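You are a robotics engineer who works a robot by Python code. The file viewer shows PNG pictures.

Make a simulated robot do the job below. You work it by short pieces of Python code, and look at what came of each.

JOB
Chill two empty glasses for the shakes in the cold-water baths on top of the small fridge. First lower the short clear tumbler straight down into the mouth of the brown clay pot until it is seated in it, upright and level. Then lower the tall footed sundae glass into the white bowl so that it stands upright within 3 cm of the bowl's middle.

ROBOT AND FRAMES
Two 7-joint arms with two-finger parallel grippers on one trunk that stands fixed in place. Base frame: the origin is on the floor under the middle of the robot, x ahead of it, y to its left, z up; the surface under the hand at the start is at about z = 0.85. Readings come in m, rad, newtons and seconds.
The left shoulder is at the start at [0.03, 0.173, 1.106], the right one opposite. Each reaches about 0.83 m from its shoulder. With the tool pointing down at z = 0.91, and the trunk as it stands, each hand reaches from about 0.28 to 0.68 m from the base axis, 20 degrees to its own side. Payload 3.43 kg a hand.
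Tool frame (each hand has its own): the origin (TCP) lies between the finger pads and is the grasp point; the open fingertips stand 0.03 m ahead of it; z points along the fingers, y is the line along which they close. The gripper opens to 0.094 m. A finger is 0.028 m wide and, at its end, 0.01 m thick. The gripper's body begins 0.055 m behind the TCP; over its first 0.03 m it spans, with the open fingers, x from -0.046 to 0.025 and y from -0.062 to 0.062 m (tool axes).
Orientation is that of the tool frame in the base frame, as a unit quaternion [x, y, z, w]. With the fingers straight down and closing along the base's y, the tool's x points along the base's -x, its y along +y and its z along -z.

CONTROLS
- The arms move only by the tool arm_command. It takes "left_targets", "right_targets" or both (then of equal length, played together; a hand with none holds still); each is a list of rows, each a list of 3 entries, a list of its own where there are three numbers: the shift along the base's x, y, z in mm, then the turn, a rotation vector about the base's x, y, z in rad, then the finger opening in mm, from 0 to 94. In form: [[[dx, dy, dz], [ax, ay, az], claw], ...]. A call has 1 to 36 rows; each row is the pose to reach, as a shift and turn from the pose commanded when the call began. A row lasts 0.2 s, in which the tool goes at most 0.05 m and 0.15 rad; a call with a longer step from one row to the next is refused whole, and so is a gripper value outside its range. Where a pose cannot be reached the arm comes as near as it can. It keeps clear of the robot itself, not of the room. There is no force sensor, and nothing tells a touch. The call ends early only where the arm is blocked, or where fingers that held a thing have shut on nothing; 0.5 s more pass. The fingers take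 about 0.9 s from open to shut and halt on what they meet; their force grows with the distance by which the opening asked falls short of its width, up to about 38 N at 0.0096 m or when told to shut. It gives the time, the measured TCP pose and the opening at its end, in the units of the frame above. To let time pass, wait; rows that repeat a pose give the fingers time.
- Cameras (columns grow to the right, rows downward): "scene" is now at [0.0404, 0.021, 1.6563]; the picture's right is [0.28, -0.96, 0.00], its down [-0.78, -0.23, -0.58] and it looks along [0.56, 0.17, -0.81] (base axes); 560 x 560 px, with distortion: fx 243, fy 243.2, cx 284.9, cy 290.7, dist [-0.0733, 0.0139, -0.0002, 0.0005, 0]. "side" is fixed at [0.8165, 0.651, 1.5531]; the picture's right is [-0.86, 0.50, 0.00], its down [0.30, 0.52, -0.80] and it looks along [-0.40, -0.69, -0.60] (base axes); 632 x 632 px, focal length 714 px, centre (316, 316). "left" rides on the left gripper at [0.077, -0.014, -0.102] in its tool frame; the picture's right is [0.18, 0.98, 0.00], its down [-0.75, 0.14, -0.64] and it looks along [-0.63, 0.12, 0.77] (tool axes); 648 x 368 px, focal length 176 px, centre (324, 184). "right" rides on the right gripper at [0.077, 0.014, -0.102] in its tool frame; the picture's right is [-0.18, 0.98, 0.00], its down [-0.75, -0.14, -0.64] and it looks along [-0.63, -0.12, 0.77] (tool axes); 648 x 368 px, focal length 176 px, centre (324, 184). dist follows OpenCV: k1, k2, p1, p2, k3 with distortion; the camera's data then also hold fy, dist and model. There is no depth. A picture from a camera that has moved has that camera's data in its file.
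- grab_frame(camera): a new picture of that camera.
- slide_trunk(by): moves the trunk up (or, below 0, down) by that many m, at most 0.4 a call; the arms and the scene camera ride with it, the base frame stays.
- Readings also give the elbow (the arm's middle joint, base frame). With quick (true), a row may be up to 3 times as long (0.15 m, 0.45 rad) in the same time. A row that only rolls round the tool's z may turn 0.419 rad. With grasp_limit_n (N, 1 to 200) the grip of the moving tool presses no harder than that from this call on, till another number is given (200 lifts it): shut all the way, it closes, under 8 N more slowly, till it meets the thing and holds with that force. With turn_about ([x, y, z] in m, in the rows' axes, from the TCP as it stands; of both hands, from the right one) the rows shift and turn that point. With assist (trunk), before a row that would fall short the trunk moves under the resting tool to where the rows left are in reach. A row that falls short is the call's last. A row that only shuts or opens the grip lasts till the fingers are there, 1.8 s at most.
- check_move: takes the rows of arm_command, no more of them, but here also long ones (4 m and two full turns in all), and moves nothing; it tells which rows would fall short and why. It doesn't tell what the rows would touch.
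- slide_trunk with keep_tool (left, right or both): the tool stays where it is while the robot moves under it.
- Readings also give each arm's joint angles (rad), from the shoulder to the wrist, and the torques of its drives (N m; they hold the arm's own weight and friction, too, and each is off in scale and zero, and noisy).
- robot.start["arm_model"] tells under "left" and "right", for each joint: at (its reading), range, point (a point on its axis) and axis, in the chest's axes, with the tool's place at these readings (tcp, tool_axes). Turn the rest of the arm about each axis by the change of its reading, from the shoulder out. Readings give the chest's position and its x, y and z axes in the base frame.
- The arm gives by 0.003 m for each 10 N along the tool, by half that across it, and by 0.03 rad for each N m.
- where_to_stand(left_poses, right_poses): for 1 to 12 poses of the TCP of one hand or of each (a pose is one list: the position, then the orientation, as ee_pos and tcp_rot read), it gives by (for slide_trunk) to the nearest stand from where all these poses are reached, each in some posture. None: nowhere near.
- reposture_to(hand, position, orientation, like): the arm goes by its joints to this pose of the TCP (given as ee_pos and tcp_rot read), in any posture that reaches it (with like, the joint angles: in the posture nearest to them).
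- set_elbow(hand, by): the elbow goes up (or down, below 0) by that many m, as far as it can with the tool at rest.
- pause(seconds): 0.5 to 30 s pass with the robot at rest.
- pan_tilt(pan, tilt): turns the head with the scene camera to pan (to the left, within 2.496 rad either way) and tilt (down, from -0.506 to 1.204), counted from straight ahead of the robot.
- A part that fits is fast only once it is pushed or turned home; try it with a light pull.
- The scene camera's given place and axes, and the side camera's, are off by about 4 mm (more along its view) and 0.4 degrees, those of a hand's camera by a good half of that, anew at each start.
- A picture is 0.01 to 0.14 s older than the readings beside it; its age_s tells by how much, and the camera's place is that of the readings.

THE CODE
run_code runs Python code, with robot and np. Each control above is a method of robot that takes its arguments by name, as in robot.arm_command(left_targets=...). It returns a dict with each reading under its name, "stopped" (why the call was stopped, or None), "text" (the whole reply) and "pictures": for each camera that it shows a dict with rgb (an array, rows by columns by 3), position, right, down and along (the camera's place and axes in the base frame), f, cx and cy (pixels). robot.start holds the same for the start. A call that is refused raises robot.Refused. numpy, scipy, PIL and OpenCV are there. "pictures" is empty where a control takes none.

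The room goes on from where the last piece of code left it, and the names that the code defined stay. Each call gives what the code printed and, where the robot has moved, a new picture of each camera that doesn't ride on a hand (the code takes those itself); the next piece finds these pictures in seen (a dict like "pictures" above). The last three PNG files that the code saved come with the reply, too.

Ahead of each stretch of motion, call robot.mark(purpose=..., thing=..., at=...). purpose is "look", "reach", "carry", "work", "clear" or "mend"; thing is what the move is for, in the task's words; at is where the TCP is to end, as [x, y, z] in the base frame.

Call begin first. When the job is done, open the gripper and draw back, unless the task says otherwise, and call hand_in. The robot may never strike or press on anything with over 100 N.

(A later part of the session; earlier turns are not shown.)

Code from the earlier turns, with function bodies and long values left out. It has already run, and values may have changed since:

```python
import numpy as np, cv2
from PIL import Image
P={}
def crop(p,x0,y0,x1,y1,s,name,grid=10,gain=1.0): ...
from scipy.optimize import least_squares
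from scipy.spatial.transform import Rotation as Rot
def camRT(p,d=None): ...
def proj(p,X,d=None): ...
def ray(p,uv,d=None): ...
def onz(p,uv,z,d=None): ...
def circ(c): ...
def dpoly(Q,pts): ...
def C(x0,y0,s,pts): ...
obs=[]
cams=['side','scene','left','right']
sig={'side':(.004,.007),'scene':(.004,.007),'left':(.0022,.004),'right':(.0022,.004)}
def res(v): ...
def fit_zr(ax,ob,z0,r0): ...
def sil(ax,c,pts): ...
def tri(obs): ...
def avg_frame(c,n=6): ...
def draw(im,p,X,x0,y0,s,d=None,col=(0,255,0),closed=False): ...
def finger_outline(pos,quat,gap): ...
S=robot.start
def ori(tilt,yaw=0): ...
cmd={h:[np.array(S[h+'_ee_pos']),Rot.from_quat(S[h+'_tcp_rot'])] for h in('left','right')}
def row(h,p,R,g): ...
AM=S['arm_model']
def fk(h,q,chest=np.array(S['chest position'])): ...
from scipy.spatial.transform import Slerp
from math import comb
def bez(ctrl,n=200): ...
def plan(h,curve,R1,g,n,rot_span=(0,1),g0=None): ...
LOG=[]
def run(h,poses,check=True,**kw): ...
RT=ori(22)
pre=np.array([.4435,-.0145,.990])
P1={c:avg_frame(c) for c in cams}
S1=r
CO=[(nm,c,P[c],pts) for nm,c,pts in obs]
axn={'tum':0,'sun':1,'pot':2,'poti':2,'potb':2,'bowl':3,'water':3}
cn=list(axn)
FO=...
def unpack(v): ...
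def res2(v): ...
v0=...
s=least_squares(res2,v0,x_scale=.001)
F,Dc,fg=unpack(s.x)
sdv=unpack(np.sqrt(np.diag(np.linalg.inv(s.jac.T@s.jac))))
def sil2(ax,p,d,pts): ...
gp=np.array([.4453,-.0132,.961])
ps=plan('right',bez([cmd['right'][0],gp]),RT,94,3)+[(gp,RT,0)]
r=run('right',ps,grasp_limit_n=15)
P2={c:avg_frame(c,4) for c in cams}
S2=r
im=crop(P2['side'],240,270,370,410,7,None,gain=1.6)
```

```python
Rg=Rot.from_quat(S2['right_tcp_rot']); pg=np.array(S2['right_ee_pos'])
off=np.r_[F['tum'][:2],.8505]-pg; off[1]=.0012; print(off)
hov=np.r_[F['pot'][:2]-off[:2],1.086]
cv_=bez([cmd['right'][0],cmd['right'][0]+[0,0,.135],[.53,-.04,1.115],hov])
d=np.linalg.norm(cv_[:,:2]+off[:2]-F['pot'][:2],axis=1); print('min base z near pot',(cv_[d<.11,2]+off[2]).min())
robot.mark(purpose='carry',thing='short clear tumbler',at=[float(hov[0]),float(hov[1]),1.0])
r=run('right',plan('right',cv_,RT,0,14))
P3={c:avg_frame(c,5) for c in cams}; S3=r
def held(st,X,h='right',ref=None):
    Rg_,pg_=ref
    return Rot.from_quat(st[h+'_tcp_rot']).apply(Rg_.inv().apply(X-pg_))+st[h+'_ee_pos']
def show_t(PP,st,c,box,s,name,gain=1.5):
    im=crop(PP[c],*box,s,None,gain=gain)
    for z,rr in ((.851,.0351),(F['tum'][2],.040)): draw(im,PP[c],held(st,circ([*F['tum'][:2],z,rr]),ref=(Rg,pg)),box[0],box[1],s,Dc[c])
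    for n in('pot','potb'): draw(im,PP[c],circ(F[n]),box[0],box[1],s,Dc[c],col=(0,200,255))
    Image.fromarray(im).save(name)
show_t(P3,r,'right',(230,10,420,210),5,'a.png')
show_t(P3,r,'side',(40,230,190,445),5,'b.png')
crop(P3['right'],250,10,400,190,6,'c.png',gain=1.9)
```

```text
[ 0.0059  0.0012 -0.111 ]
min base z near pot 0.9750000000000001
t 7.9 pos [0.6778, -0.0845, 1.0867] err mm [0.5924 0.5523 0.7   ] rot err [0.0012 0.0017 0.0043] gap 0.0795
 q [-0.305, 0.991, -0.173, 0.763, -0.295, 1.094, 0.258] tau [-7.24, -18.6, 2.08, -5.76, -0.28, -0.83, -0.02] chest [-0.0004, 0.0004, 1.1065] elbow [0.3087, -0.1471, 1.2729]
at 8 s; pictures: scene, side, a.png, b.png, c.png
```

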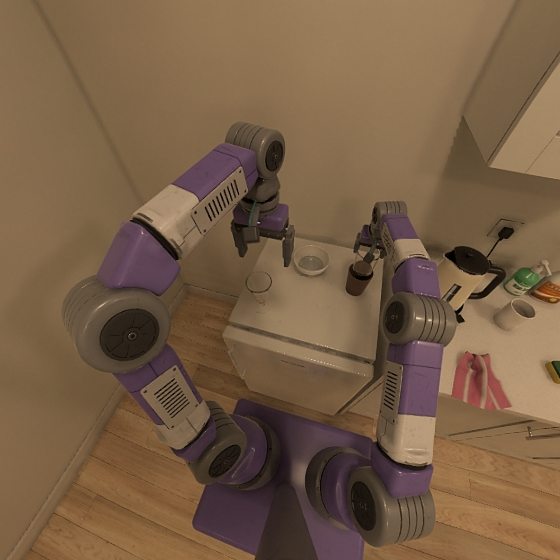

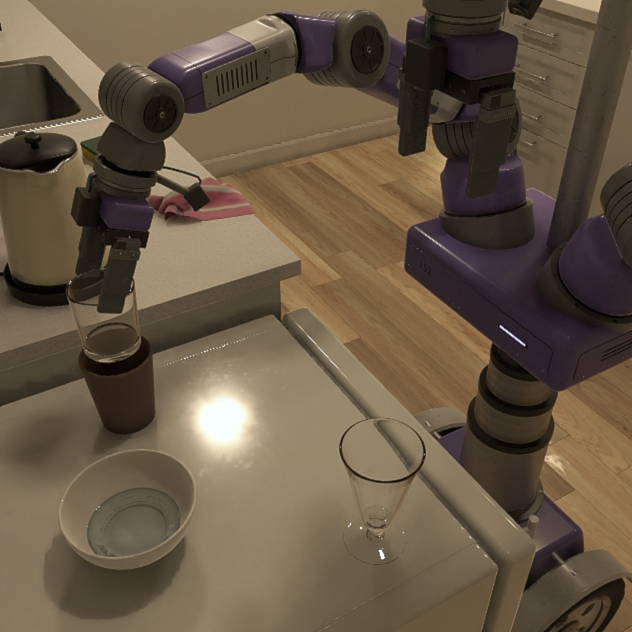

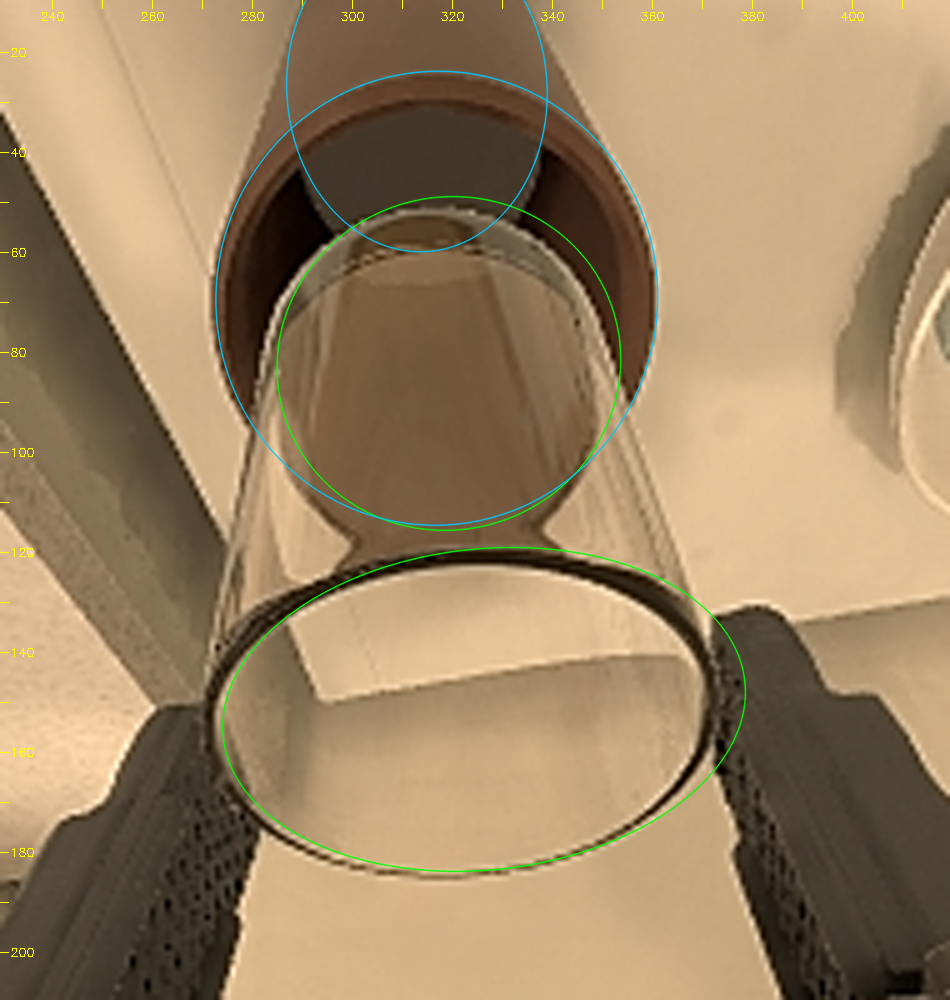

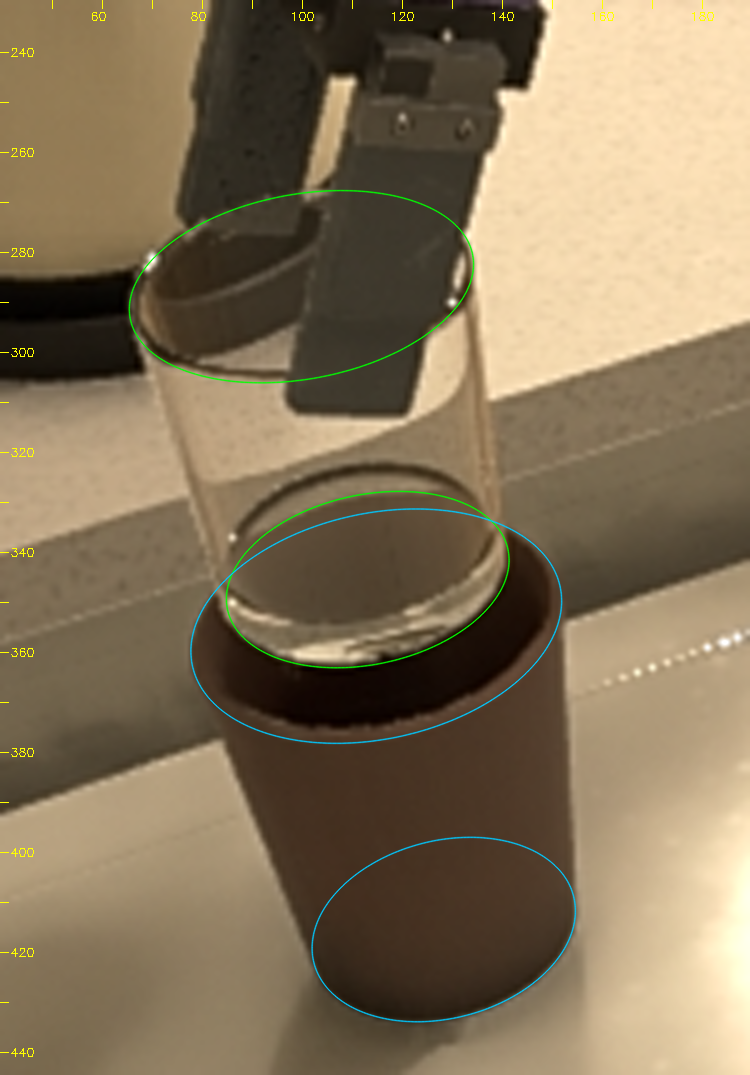

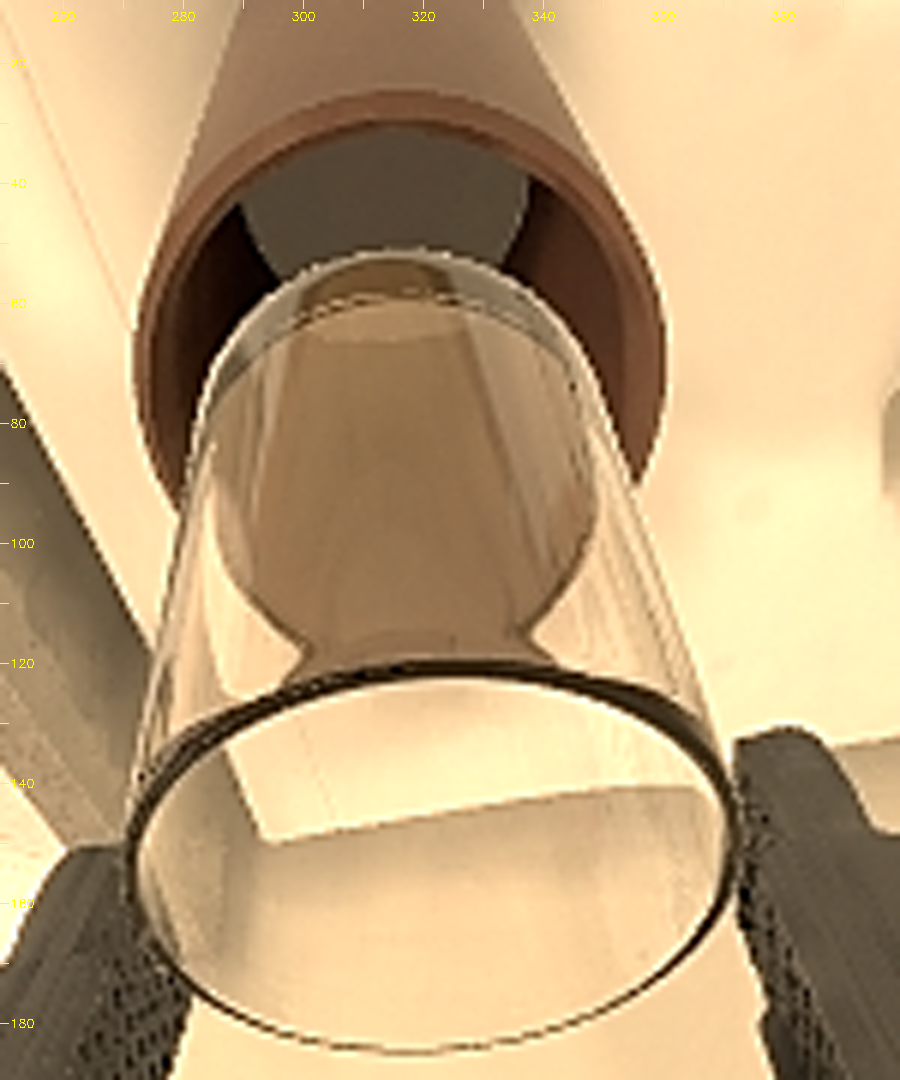

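```python
pr=P3['right']; dr=Dc['right']
def tcp_from_cam(p,h,pref,sref):
    Rc0,tc0=camRT(pref); Rt0=Rot.from_quat(sref[h+'_tcp_rot']).as_matrix()
    Rc,tc=camRT(p); Rt=Rc.T@Rc0@Rt0
    return tc+Rc.T@Rc0@(np.array(sref[h+'_ee_pos'])-tc0),Rot.from_matrix(Rt)
g=robot.grab_frame(camera='right'); print({k:g[k] for k in g if 'right' in k}); 
for PP in (P,P1,P2,P3): print(PP['right']['position'],tcp_from_cam(PP['right'],'right',P['right'],S)[0])
K=lambda pts:C(250,10,6,pts)
o=K([(133,360),(140,430),(165,495),(667,350),(660,420),(640,475),(400,88),(250,138),(550,138)])
i_=K([(400,123),(300,150),(230,205),(180,280),(490,145),(560,195),(610,260)])
w=K([(242,205),(255,250),(278,285),(528,185),(522,225),(505,258)])
def fitc(ob,c0,free):
    c0=np.array(c0,float)
    def f(v):
        c=c0.copy(); c[free]=v
        return np.concatenate([dpoly(proj(p,circ(c),d),pts) for p,d,pts in ob])
    s=least_squares(f,c0[free],x_scale=.001); c=c0.copy(); c[free]=s.x; return c,round(float(np.sqrt(np.mean(s.fun**2))),2)
po,e=fitc([(pr,dr,o)],F['pot'],[0,1,3]); print('pot outer',po,e)
print('pot inner',fitc([(pr,dr,i_)],po,[3]),fitc([(pr,dr,i_)],po,[0,1,3]))
print('water',fitc([(pr,dr,w)],[*po[:2],.87,.033],[2,3]))
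tr=K([(130,860),(165,770),(260,700),(420,668),(560,682),(670,735),(733,830),(705,925),(620,1000),(520,1040),(410,1051),(290,1033),(190,975)])
tb=K([(205,400),(245,325),(320,268),(400,250),(480,265),(555,320),(600,390)])
t1,e=fitc([(pr,dr,tr)],[*po[:2],1.067,.0391],[0,1,2]); print('tum rim',t1,e)
print('tum base',fitc([(pr,dr,tb)],[*po[:2],t1[2]-.091,.0351],[0,1,3]))
crop(P3['right'],262,15,372,105,9,'c.png',gain=2.6)
```

```text
{}
[ 0.3909 -0.1491  1.2833] [ 0.4675 -0.1628  1.1812]
[ 0.3337 -0.0005  1.0574] [ 0.443  -0.0139  0.9914]
[0.3363 0.0002 1.0279] [ 0.4457 -0.013   0.9621]
[ 0.5688 -0.0717  1.1524] [ 0.6783 -0.0849  1.0866]
pot outer [ 0.6839 -0.0848  0.9603  0.047 ] 0.17
pot inner (array([ 0.6839, -0.0848,  0.9603,  0.0425]), 0.52) (array([ 0.682 , -0.0846,  0.9603,  0.0409]), 0.32)
water (array([ 0.6839, -0.0848,  0.8725,  0.032 ]), 0.26)
tum rim [ 0.6834 -0.0864  1.0675  0.0391] 0.83
tum base (array([ 0.6844, -0.0855,  0.9765,  0.035 ]), 0.24)
at 8 s; pictures: c.png
```

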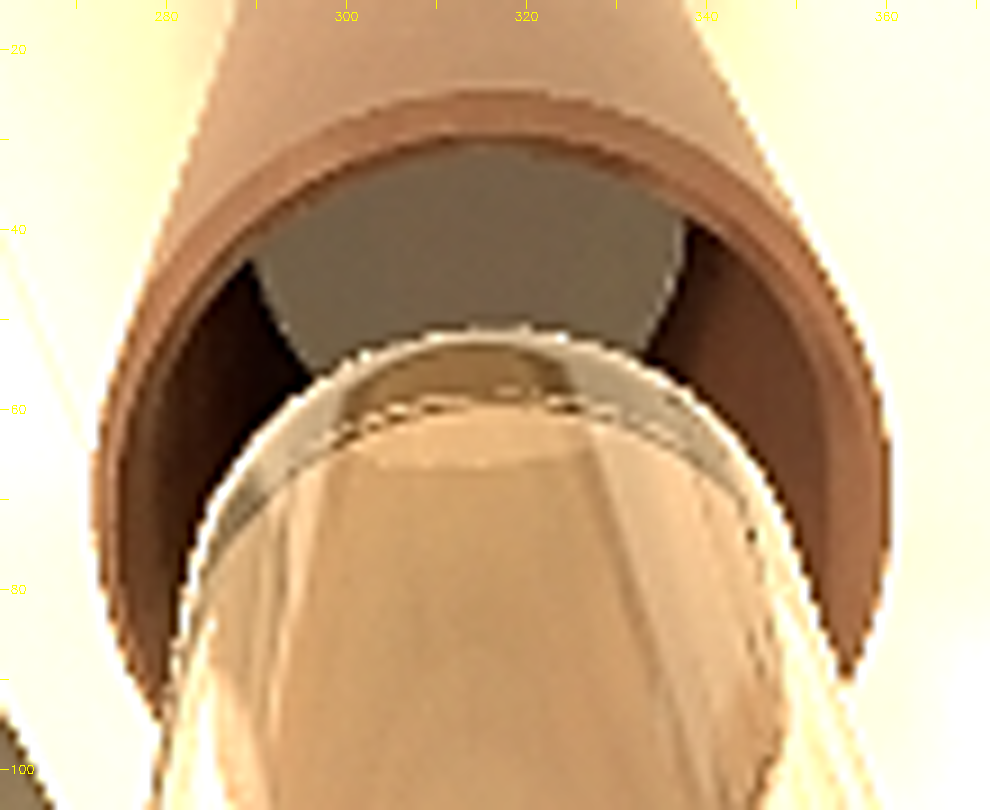

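```python
xy=cmd['right'][0][:2]+[0,.0009]
r=run('right',plan('right',bez([cmd['right'][0],np.r_[xy,1.07],np.r_[xy,1.013]]),RT,0,9))
def rimshift(pa,pb):
    a=cv2.cvtColor(pa['rgb'].astype(np.float32),cv2.COLOR_RGB2GRAY); b=cv2.cvtColor(pb['rgb'].astype(np.float32),cv2.COLOR_RGB2GRAY)
    out=[]
    for (y0,y1) in((112,145),(175,205)):
        v=[]
        for g in(a,b):
            pr_=g[y0:y1,312:332].mean(1); i=pr_[1:-1].argmin()+1
            v.append(y0+i+.5*(pr_[i-1]-pr_[i+1])/(pr_[i-1]-2*pr_[i]+pr_[i+1]))
        out.append(np.round(v,2))
    return out
def look_t(r):
    PP={c:avg_frame(c,4) for c in('right','side')}
    print('rim rows before/now',rimshift(P3['right'],PP['right']))
    crop(PP['right'],230,30,420,220,5,'a.png',gain=1.7)
    crop(PP['side'],50,270,190,445,5,'b.png',gain=1.9)
    return PP
P4=look_t(r)
```

```text
t 10.0 pos [0.6777, -0.0847, 1.0143] err mm [ 0.4924 -0.5477  1.3   ] rot err [0.0035 0.0017 0.0027] gap 0.0795
 q [-0.284, 1.021, -0.188, 0.939, -0.307, 0.887, 0.298] tau [-6.62, -18.11, 2.16, -6.24, -0.25, -0.7, -0.17] chest [-0.0004, 0.0005, 1.1065] elbow [0.3123, -0.1481, 1.2619]
rim rows before/now [array([121.51, 121.21]), array([184.46, 184.86])]
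at 10 s; pictures: scene, side, a.png, b.png
```

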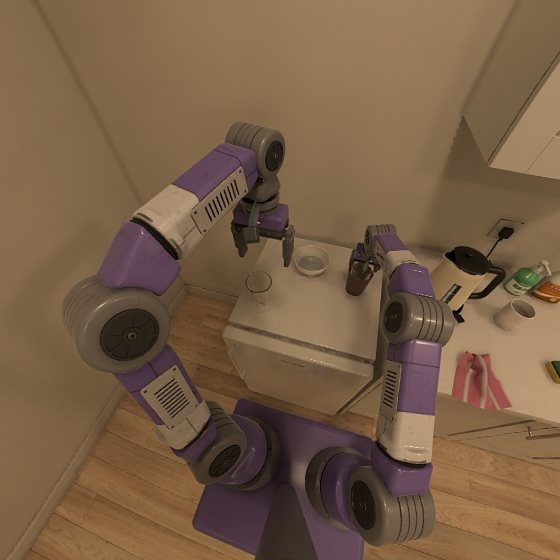

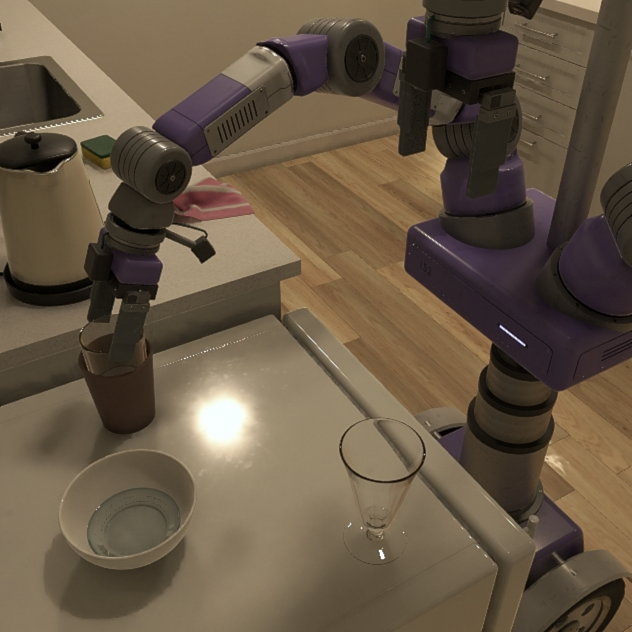

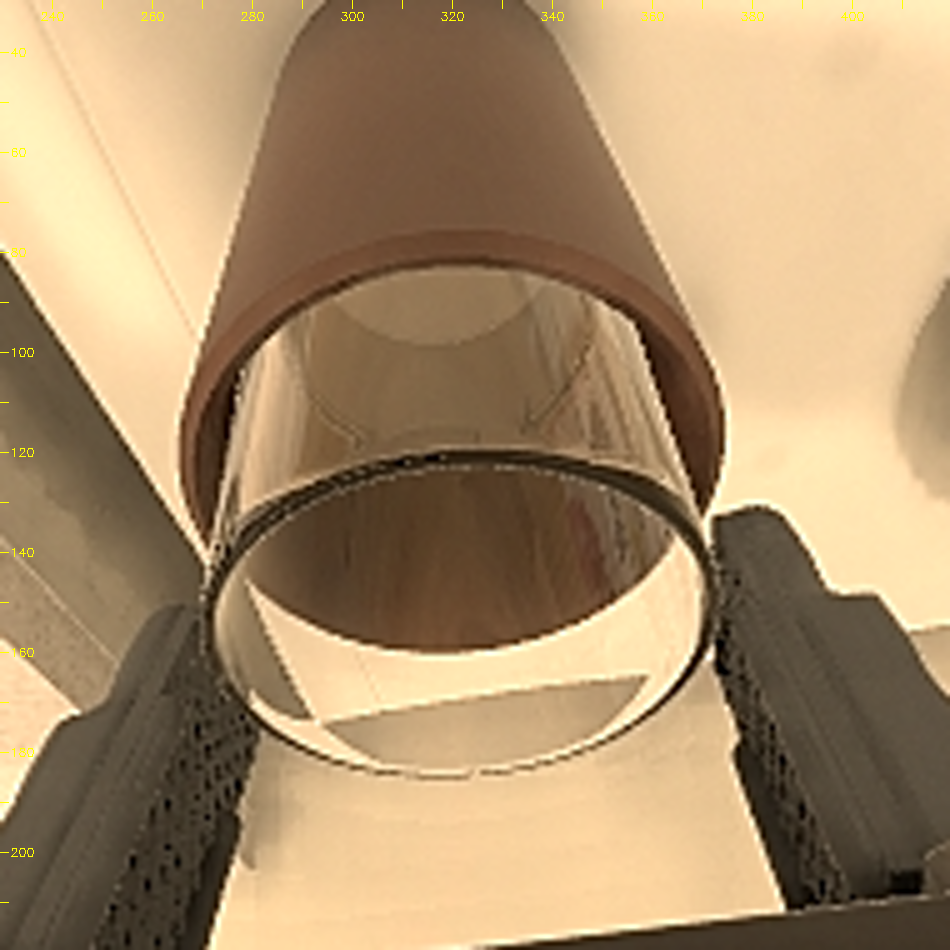

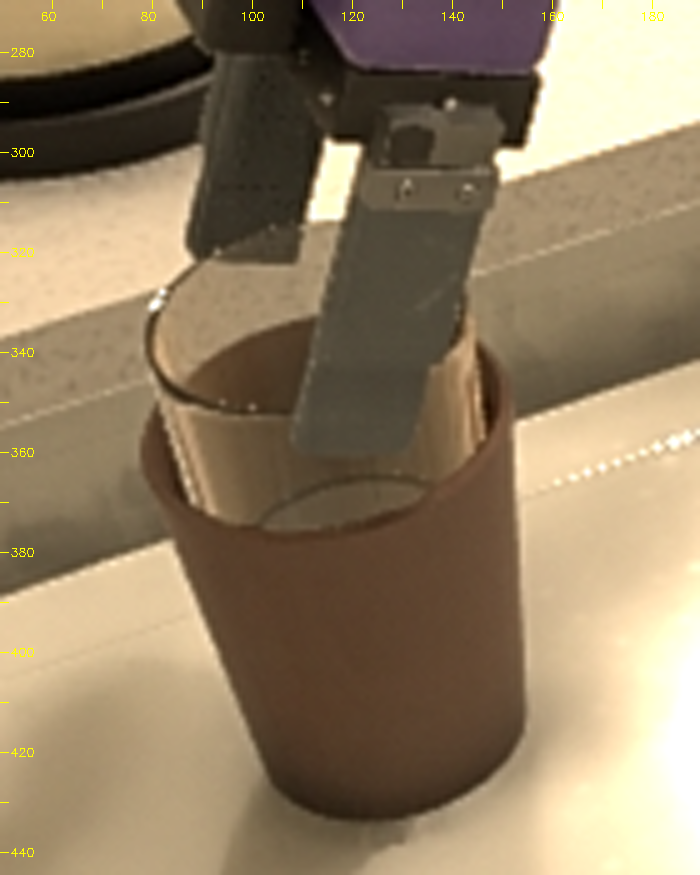

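```python
tau0=np.array(r['right_joint torques'])
for z in (1.009,1.005,1.001,.997):
    r=run('right',[(np.r_[xy,z],RT,0)],check=False)
    dt=np.array(r['right_joint torques'])-tau0
    pic=r['pictures'].get('right') or robot.grab_frame(camera='right')['pictures']['right']
    rs=rimshift(P4['right'],pic); print(z,'dtau',dt,rs)
    if dt[1]>2.0 or abs(rs[0][1]-rs[0][0])>1.2: break
P5=look_t(r)
```

```text
t 10.6 pos [0.6765, -0.0841, 1.0087] err mm [-0.7076  0.0523 -0.3   ] rot err [0.0035 0.0017 0.0027] gap 0.0795
 q [-0.283, 1.026, -0.19, 0.946, -0.307, 0.874, 0.3] tau [-6.42, -18.48, 2.1, -6.06, -0.31, -0.6, -0.13] chest [-0.0004, 0.0004, 1.1065] elbow [0.3142, -0.1512, 1.2623]
1.009 dtau [ 0.2  -0.37 -0.06  0.18 -0.06  0.1   0.04] [array([121.21, 121.2 ]), array([184.86, 184.85])]
t 11.0 pos [0.6754, -0.0848, 1.007] err mm [-1.8076 -0.6477  2.    ] rot err [ 0.0055 -0.0045  0.0031] gap 0.0795
 q [-0.279, 1.023, -0.188, 0.958, -0.307, 0.862, 0.3] tau [-6.03, -17.87, 1.78, -4.81, -0.51, -0.32, -0.1] chest [-0.0005, 0.0005, 1.1065] elbow [0.3136, -0.1514, 1.2592]
1.005 dtau [ 0.59  0.24 -0.38  1.43 -0.26  0.38  0.07] [array([121.21, 121.2 ]), array([184.86, 184.91])]
t 11.4 pos [0.6754, -0.0845, 1.0066] err mm [-1.8076 -0.3477  5.6   ] rot err [ 0.     -0.0065  0.    ] gap 0.0795
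 q [-0.281, 1.026, -0.192, 0.956, -0.309, 0.86, 0.302] tau [-5.34, -13.48, 1.42, -3.24, -0.31, -0.3, -0.01] chest [0.0002, 0.0002, 1.1068] elbow [0.3139, -0.1519, 1.2612]
1.001 dtau [ 1.28  4.63 -0.74  3.   -0.06  0.4   0.16] [array([121.21, 121.28]), array([184.86, 184.83])]
rim rows before/now [array([121.51, 121.28]), array([184.46, 184.83])]
at 11 s; pictures: scene, side, a.png, b.png
```

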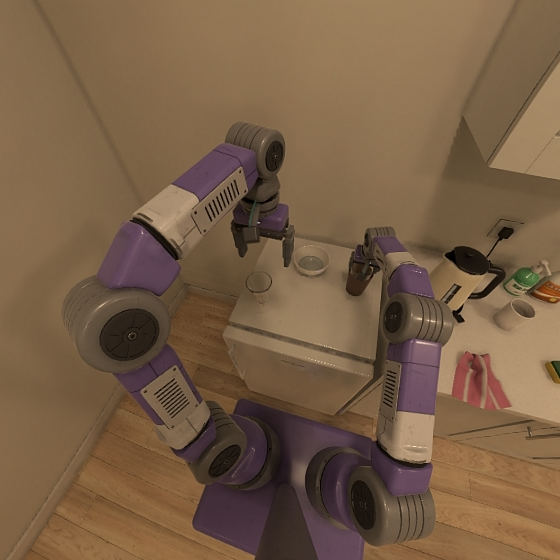

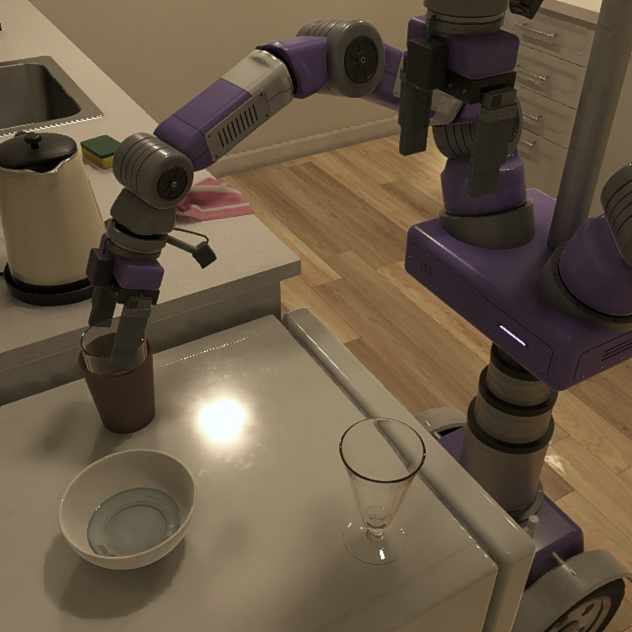

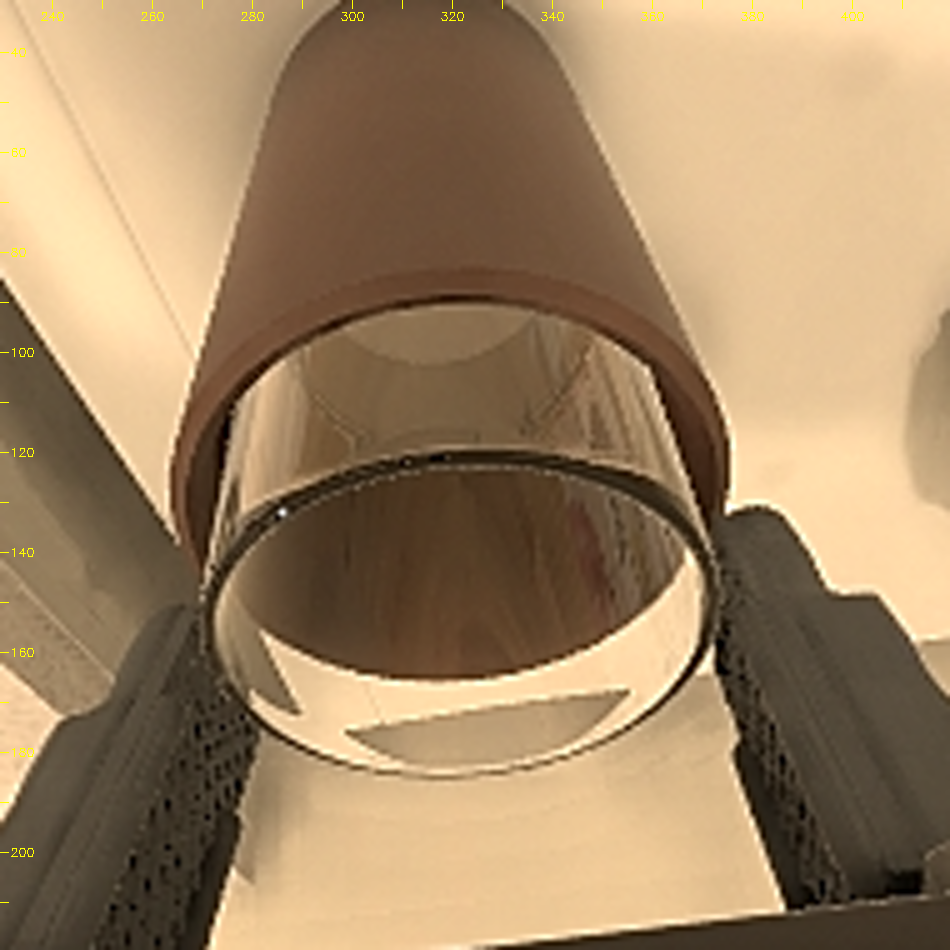

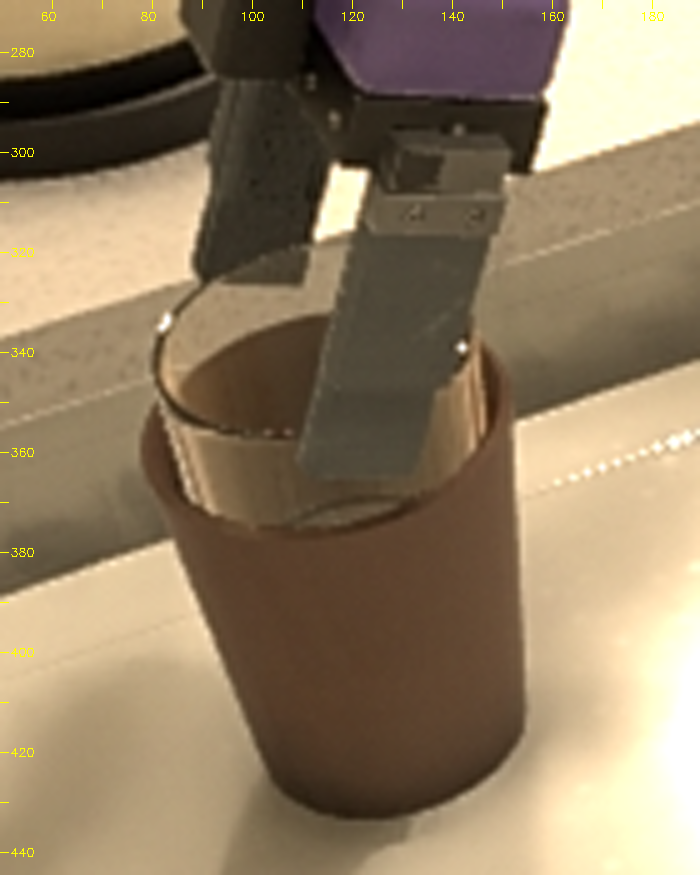

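```python
back=np.array([.56,-.135,1.12])
robot.mark(purpose='clear',thing='short clear tumbler',at=back.tolist())
p0=np.r_[xy,1.005]
ps=[(p0,RT,0),(p0,RT,94)]+plan('right',bez([p0,p0+[0,0,.075],back]),RT,94,7)
r=run('right',ps)
P6={c:avg_frame(c,5) for c in cams}; S6=r
crop(P6['side'],60,300,175,445,7,'a.png',gain=1.8)
crop(P6['right'],300,110,440,230,7,'b.png',gain=1.6)
crop(P6['scene'],335,245,390,305,14,'c.png',gain=1.6)
```

```text
t 14.1 pos [0.5594, -0.1372, 1.1192] err mm [-0.6 -2.2 -0.8] rot err [-0.0027  0.0017  0.0035] gap 0.0939
 q [-0.401, 0.487, -0.246, 1.52, -0.377, 0.857, 0.337] tau [-4.66, -10.64, 3.46, -5.13, -0.09, -0.48, -0.1] chest [0.0007, 0.0001, 1.1067] elbow [0.2014, -0.209, 1.3825]
at 14 s; pictures: scene, side, a.png, b.png, c.png
```

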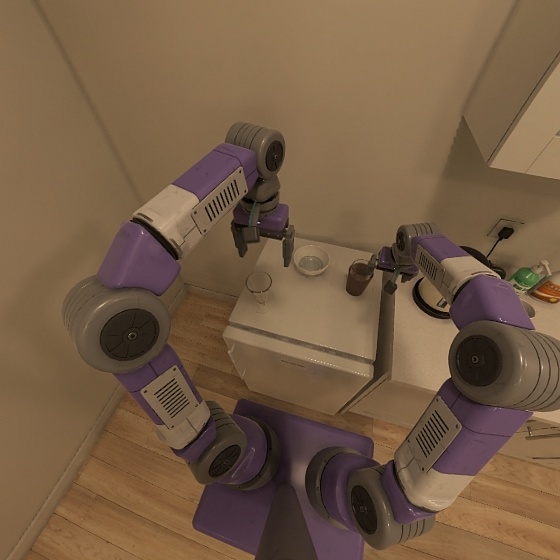

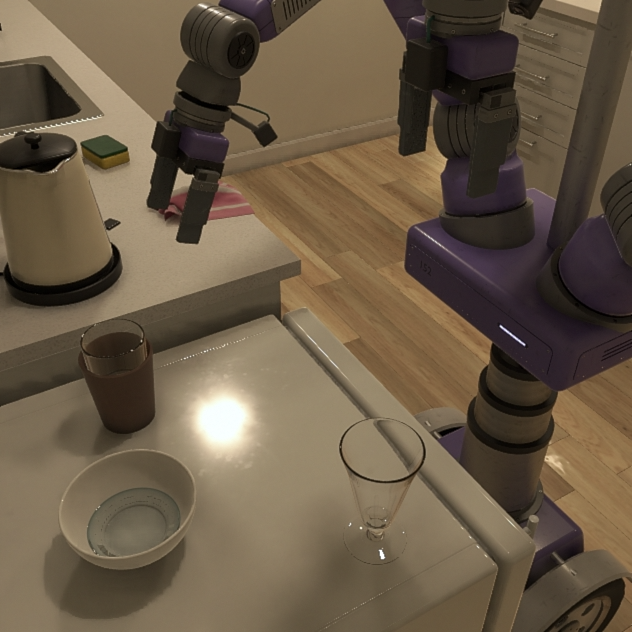

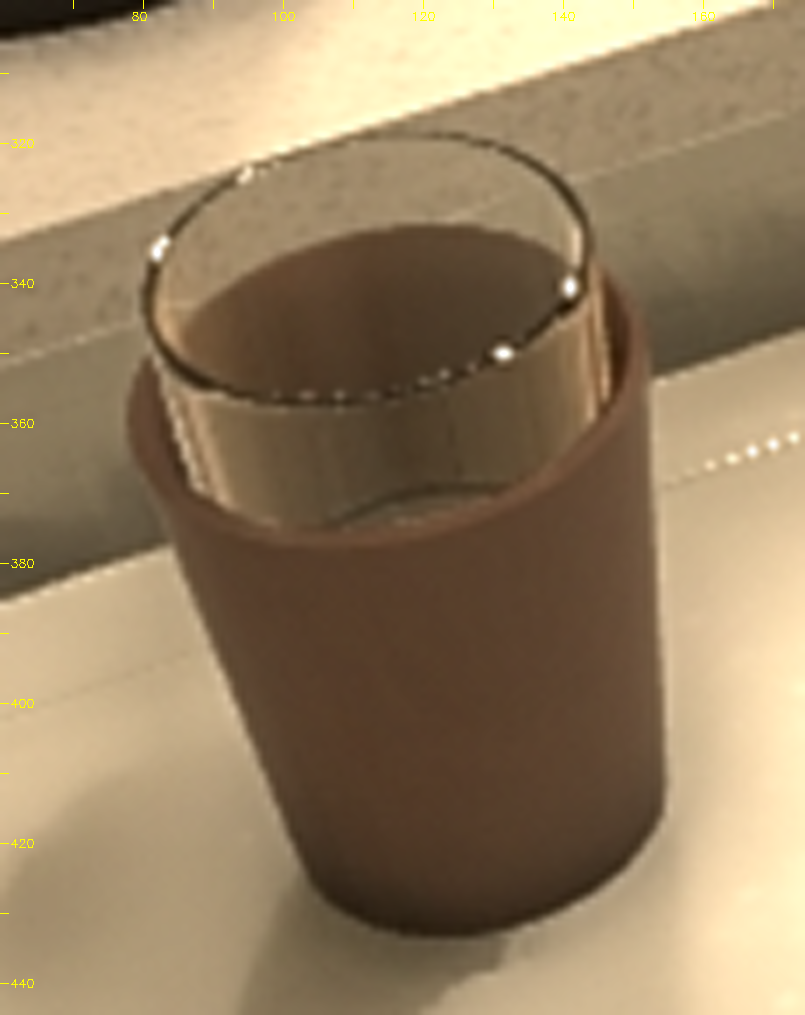

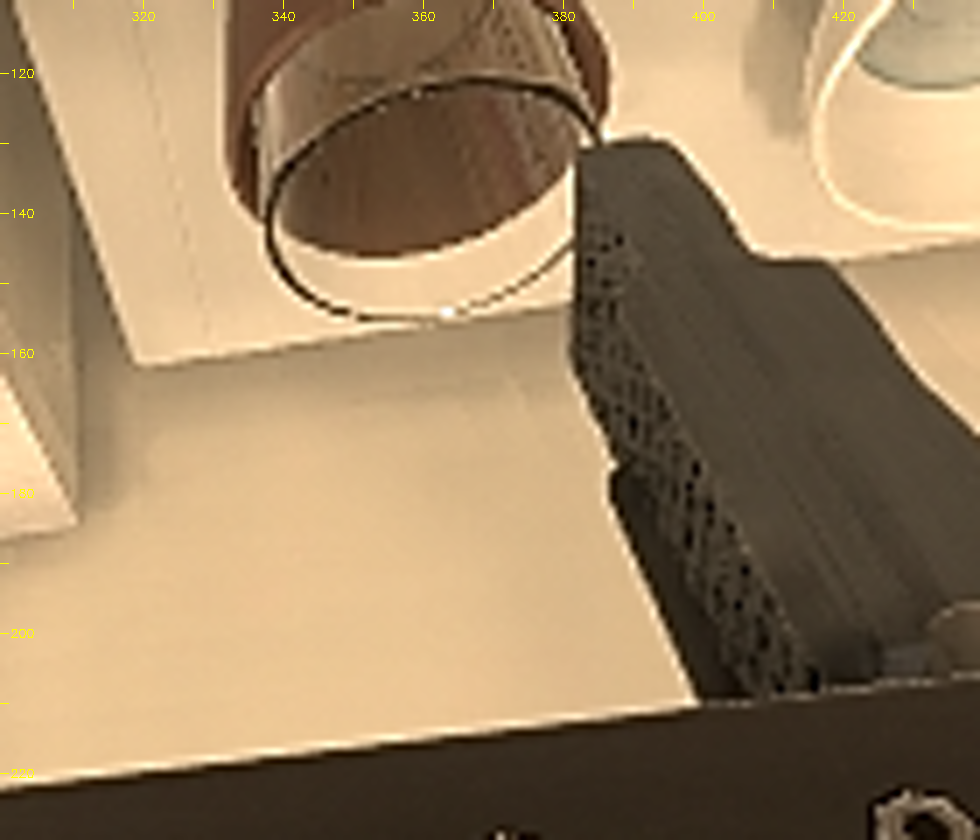

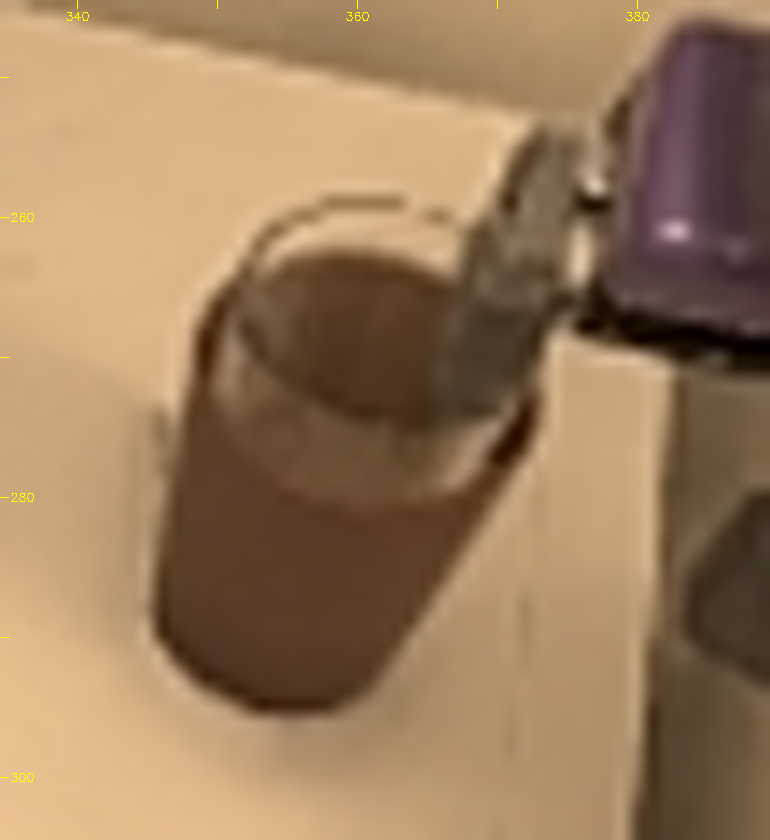

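```python
ob=[(P6['side'],Dc['side'],C(60,300,7,[(147,300),(180,222),(247,175),(330,142),(420,133),(510,152),(570,200),(588,250),(560,308),(503,353),(410,388),(310,401),(220,390),(168,355)])),
(P6['right'],Dc['right'],C(300,110,7,[(269,235),(290,168),(350,115),(420,90),(490,81),(560,97),(595,135),(560,255),(500,292),(446,312),(380,321),(310,302)])),
(P6['scene'],Dc['scene'],C(335,245,14,[(243,290),(275,228),(360,202),(440,217),(275,365),(370,412)]))]
c,e=fitc(ob,[*F['pot'][:2],.987,.0391],[0,1,2]); print(c,e,'tilt deg',np.degrees(np.linalg.norm(c[:2]-F['pot'][:2])/.091))
print('sundae profile',sil2(F['sun'],P1['right'],Dc['right'],C(490,20,5,[(265,420),(322,560),(400,720),(440,860),(520,264)])))
print(sil2(F['sun'],P['side'],Dc['side'],C(310,405,6,[(215,380),(262,540),(310,700),(645,420),(572,570),(492,720)])))
print('foot',fitc([(P1['right'],Dc['right'],C(490,20,5,[(72,350),(105,280),(223,176),(350,100),(470,63),(525,80),(500,170),(420,250),(150,388)])),(P['side'],Dc['side'],C(310,405,6,[(200,790),(215,850),(265,908),(330,945),(400,958),(470,947),(530,915),(570,855),(581,800)]))],[*F['sun'][:2],.852,.036],[0,1,2,3]))
crop(P6['right'],400,70,520,160,8,'a.png',gain=1.4)
crop(P6['side'],45,435,215,585,6,'b.png',gain=1.5)
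```

```text
[ 0.6825 -0.0846  0.9869  0.0391] 0.37 tilt deg 0.6035443491116586
sundae profile [[0.891  0.0174]
 [0.9284 0.0259]
 [0.9672 0.0332]
 [0.9958 0.0416]
 [0.8904 0.0202]]
[[0.9688 0.0368]
 [0.925  0.027 ]
 [0.8787 0.0163]
 [0.9711 0.0389]
 [0.9269 0.0296]
 [0.8793 0.0182]]
foot (array([0.5006, 0.2532, 0.8542, 0.0371]), 0.6)
at 14 s; pictures: a.png, b.png
```

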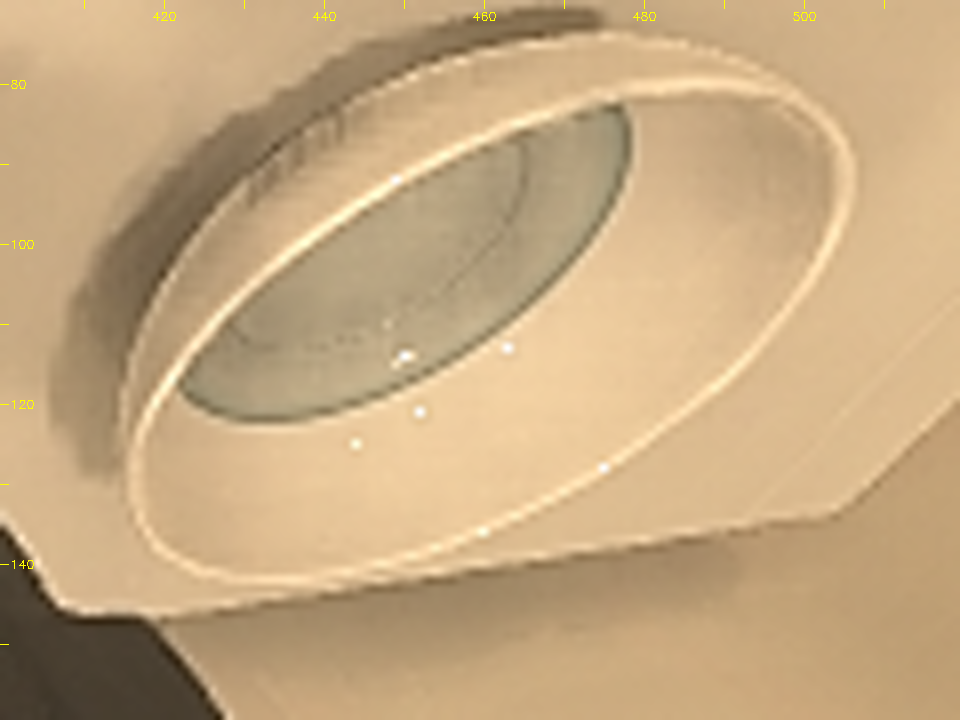

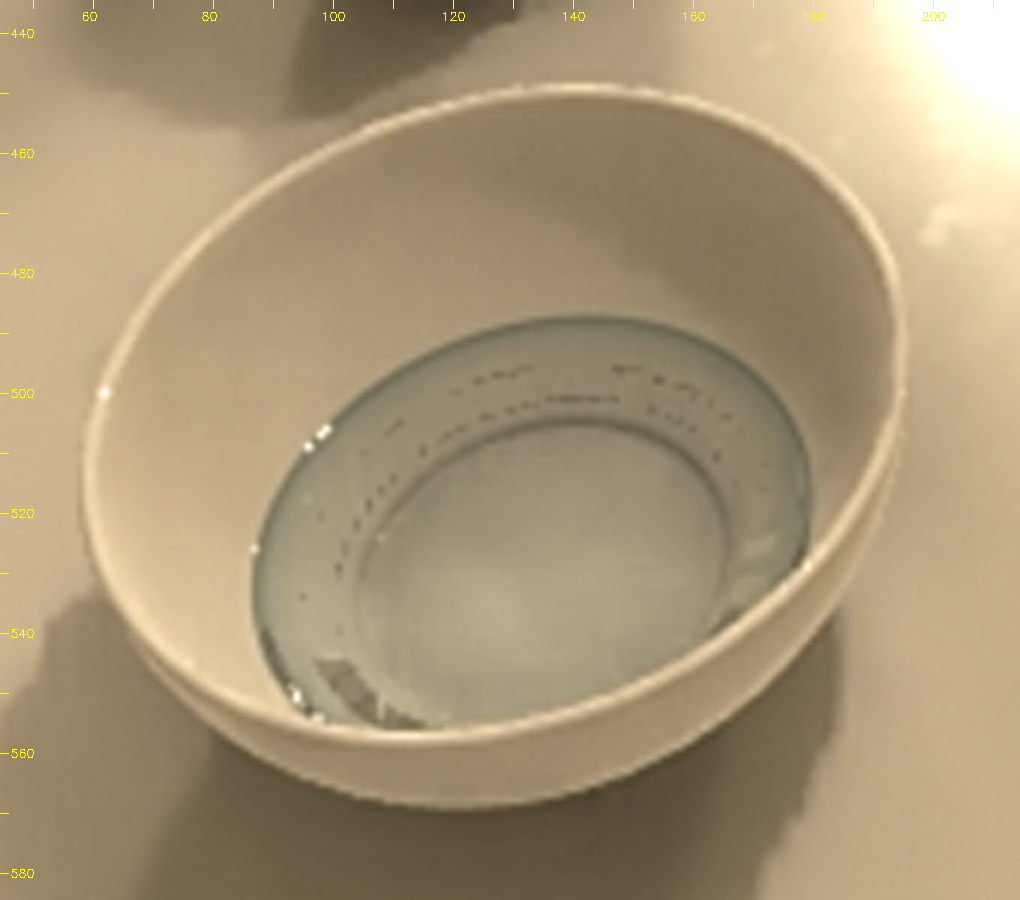

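```python
def simik(h,q,poses,sub=6):
    q=np.array(q,float); out=[]; lim=np.array(AM[h]['range'])
    for p,R,_ in poses:
        for k in range(40):
            t,Rm,pts,axs=fk(h,q); e=np.r_[p-t,(R*Rot.from_matrix(Rm).inv()).as_rotvec()*.3]
            J=np.r_[np.cross(axs,t-pts).T,axs.T*.3]
            dq=J.T@np.linalg.solve(J@J.T+1e-4*np.eye(6),e); dq*=min(1,.04/max(1e-9,abs(dq).max()))
            q=np.clip(q+dq,lim[:,0],lim[:,1])
        out.append(q.copy())
    return np.array(out)
print(simik('right',S['right_joint angles'],[(pre,RT,0)]),S1['right_joint angles'])
def hand_pts(gap=.094):
    pts=[]
    for sg in(1,-1):
        for x in(-.014,0,.014):
            for z in np.linspace(-.055,.03,10):
                for y in(gap/2,gap/2+.012): pts.append((x,sg*y,z))
    for x in np.linspace(-.046,.025,6):
        for y in np.linspace(-.062,.062,9): pts.append((x,y,-.055))
    for x in(.06,.1):
        for z in(-.09,-.13): pts.append((x,-.014,z))
    return np.array(pts)
def sun_clear(p,R,ax,dz=0):
    X=R.apply(hand_pts())+p; zs=np.linspace(.89,1.003,40); rs=np.interp(zs,[.89,.927,.969,1.003],[.019,.028,.037,.045])
    rr=np.linalg.norm(X[:,:2]-ax[:2],axis=1)
    return np.min(np.hypot(np.maximum(rr[:,None]-rs,0),X[:,2:3]-zs-dz)),X[:,2].min()
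for tl,yw in((70,-30),(70,-40),(62,-35)):
    RS=ori(tl,yw); zt=RS.apply([0,0,1])
    gs=np.r_[F['sun'][:2],.950]-.017*zt; pres=gs-.06*zt
    ps=plan('left',bez([cmd['left'][0],pres-.06*zt+[0,0,.03],pres]),RS,94,18,rot_span=(0,.95))
    print(tl,yw,gs,pres,robot.check_move(left_targets=[row('left',*x) for x in ps]+[row('left',gs,RS,94)])['text'])
    gb=np.r_[F['bowl'][:2],.961]-.017*zt
    full=ps+[(gs,RS,94)]+[(p,RS,0) for p in bez([gs,gs+[0,0,.13],gb+[0,0,.13],gb],10)]
    print(np.round(simik('left',S['left_joint angles'],full)[::2],2))
    print('clear',np.round([sun_clear(p,R,F['sun'])[0] for p,R,_ in ps+[(gs,RS,0)]],3),sun_clear(gs,RS,F['sun']))
```

```text
[[-0.8608  0.6077 -0.4694  2.0631 -0.5959  0.3875  0.963 ]] [-0.836, 0.597, -0.438, 2.066, -0.641, 0.398, 0.997]
70 -30 [0.4876 0.2607 0.9558] [0.4388 0.2889 0.9763] every row is in reach
[[-0.42  0.16 -0.1   1.38 -0.32  1.7   0.3 ]
 [-0.4   0.09 -0.11  1.51 -0.33  1.55  0.26]
 [-0.36 -0.03 -0.14  1.74 -0.33  1.28  0.17]
 [-0.31 -0.15 -0.23  2.   -0.31  0.92 -0.01]
 [-0.33 -0.2  -0.46  2.22 -0.13  0.51 -0.41]
 [-0.96 -0.31 -1.28  2.36  0.29  0.19 -1.16]
 [-1.26 -0.69 -1.65  2.37  0.13  0.03 -1.39]
 [-1.33 -0.98 -1.76  2.31 -0.02  0.02 -1.55]
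 [-1.39 -1.05 -1.82  2.27 -0.06  0.   -1.58]
 [-1.61 -1.11 -1.93  2.17 -0.05 -0.1  -1.58]
 [-1.64 -1.   -1.87  2.18  0.01 -0.1  -1.52]
 [-1.87 -0.87 -1.91  2.05  0.14 -0.11 -1.43]
 [-2.22 -0.88 -2.1   1.8   0.22 -0.1  -1.4 ]
 [-2.25 -1.01 -2.23  1.57  0.33 -0.1  -1.52]
 [-2.25 -1.24 -2.2   1.42  0.36 -0.12 -1.72]]
clear [0.252 0.245 0.234 0.219 0.2   0.178 0.154 0.129 0.104 0.081 0.061 0.047 0.037 0.028 0.025 0.024 0.022 0.021 0.011] (np.float64(0.010621371218419377), np.float64(0.8926268932572556))
70 -40 [0.4892 0.263  0.9558] [0.446  0.2992 0.9763] every row is in reach
[[-0.42  0.17 -0.1   1.38 -0.32  1.7   0.29]
 [-0.4   0.09 -0.11  1.51 -0.32  1.56  0.24]
 [-0.35 -0.02 -0.15  1.72 -0.3   1.29  0.11]
 [-0.29 -0.13 -0.26  1.96 -0.23  0.94 -0.15]
 [-0.31 -0.16 -0.52  2.15  0.09  0.59 -0.72]
 [-0.47  0.   -1.01  2.24  1.01  0.6  -1.9 ]
 [-0.14  0.36 -0.97  2.21  1.49  1.09 -2.54]
 [ 0.08  0.58 -0.85  2.13  1.61  1.35 -2.76]
 [ 0.11  0.65 -0.81  2.1   1.66  1.38 -2.81]
 [ 0.06  0.75 -0.72  2.04  1.81  1.31 -2.81]
 [-0.02  0.65 -0.75  2.04  1.77  1.25 -2.71]
 [-0.15  0.61 -0.73  1.92  1.77  1.11 -2.51]
 [-0.21  0.74 -0.67  1.66  1.81  0.99 -2.33]
 [-0.19  0.96 -0.61  1.35  1.85  0.92 -2.2 ]
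 [-0.12  1.17 -0.57  1.15  1.92  0.89 -2.22]]
clear [0.252 0.245 0.233 0.218 0.199 0.177 0.152 0.126 0.102 0.079 0.059 0.045 0.035 0.028 0.025 0.024 0.022 0.021 0.011] (np.float64(0.010621371218419351), np.float64(0.8926268932572556))
62 -35 [0.4891 0.2613 0.958 ] [0.4457 0.2917 0.9861] every row is in reach
[[-0.42  0.17 -0.1   1.38 -0.32  1.7   0.3 ]
 [-0.4   0.1  -0.11  1.5  -0.32  1.57  0.24]
 [-0.35 -0.   -0.14  1.7  -0.32  1.32  0.13]
 [-0.29 -0.1  -0.23  1.92 -0.27  0.99 -0.08]
 [-0.27 -0.14 -0.42  2.12 -0.08  0.64 -0.5 ]
 [-0.43 -0.06 -0.84  2.24  0.66  0.45 -1.48]
 [-0.24  0.21 -0.93  2.25  1.41  0.78 -2.39]
 [-0.04  0.43 -0.85  2.21  1.61  1.07 -2.68]
 [-0.    0.51 -0.82  2.19  1.67  1.12 -2.74]
 [-0.02  0.66 -0.72  2.11  1.84  1.09 -2.76]
 [-0.1   0.56 -0.75  2.1   1.77  1.01 -2.65]
 [-0.23  0.53 -0.72  1.96  1.72  0.87 -2.41]
 [-0.28  0.68 -0.67  1.68  1.71  0.78 -2.2 ]
 [-0.25  0.91 -0.62  1.38  1.72  0.73 -2.04]
 [-0.18  1.11 -0.57  1.19  1.8   0.7  -2.08]]
clear [0.252 0.245 0.234 0.219 0.202 0.181 0.157 0.132 0.108 0.085 0.064 0.048 0.036 0.026 0.02  0.019 0.018 0.017 0.01 ] (np.float64(0.009597942372018333), np.float64(0.9119386979321976))
at 14 s; pictures: scene, side
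```

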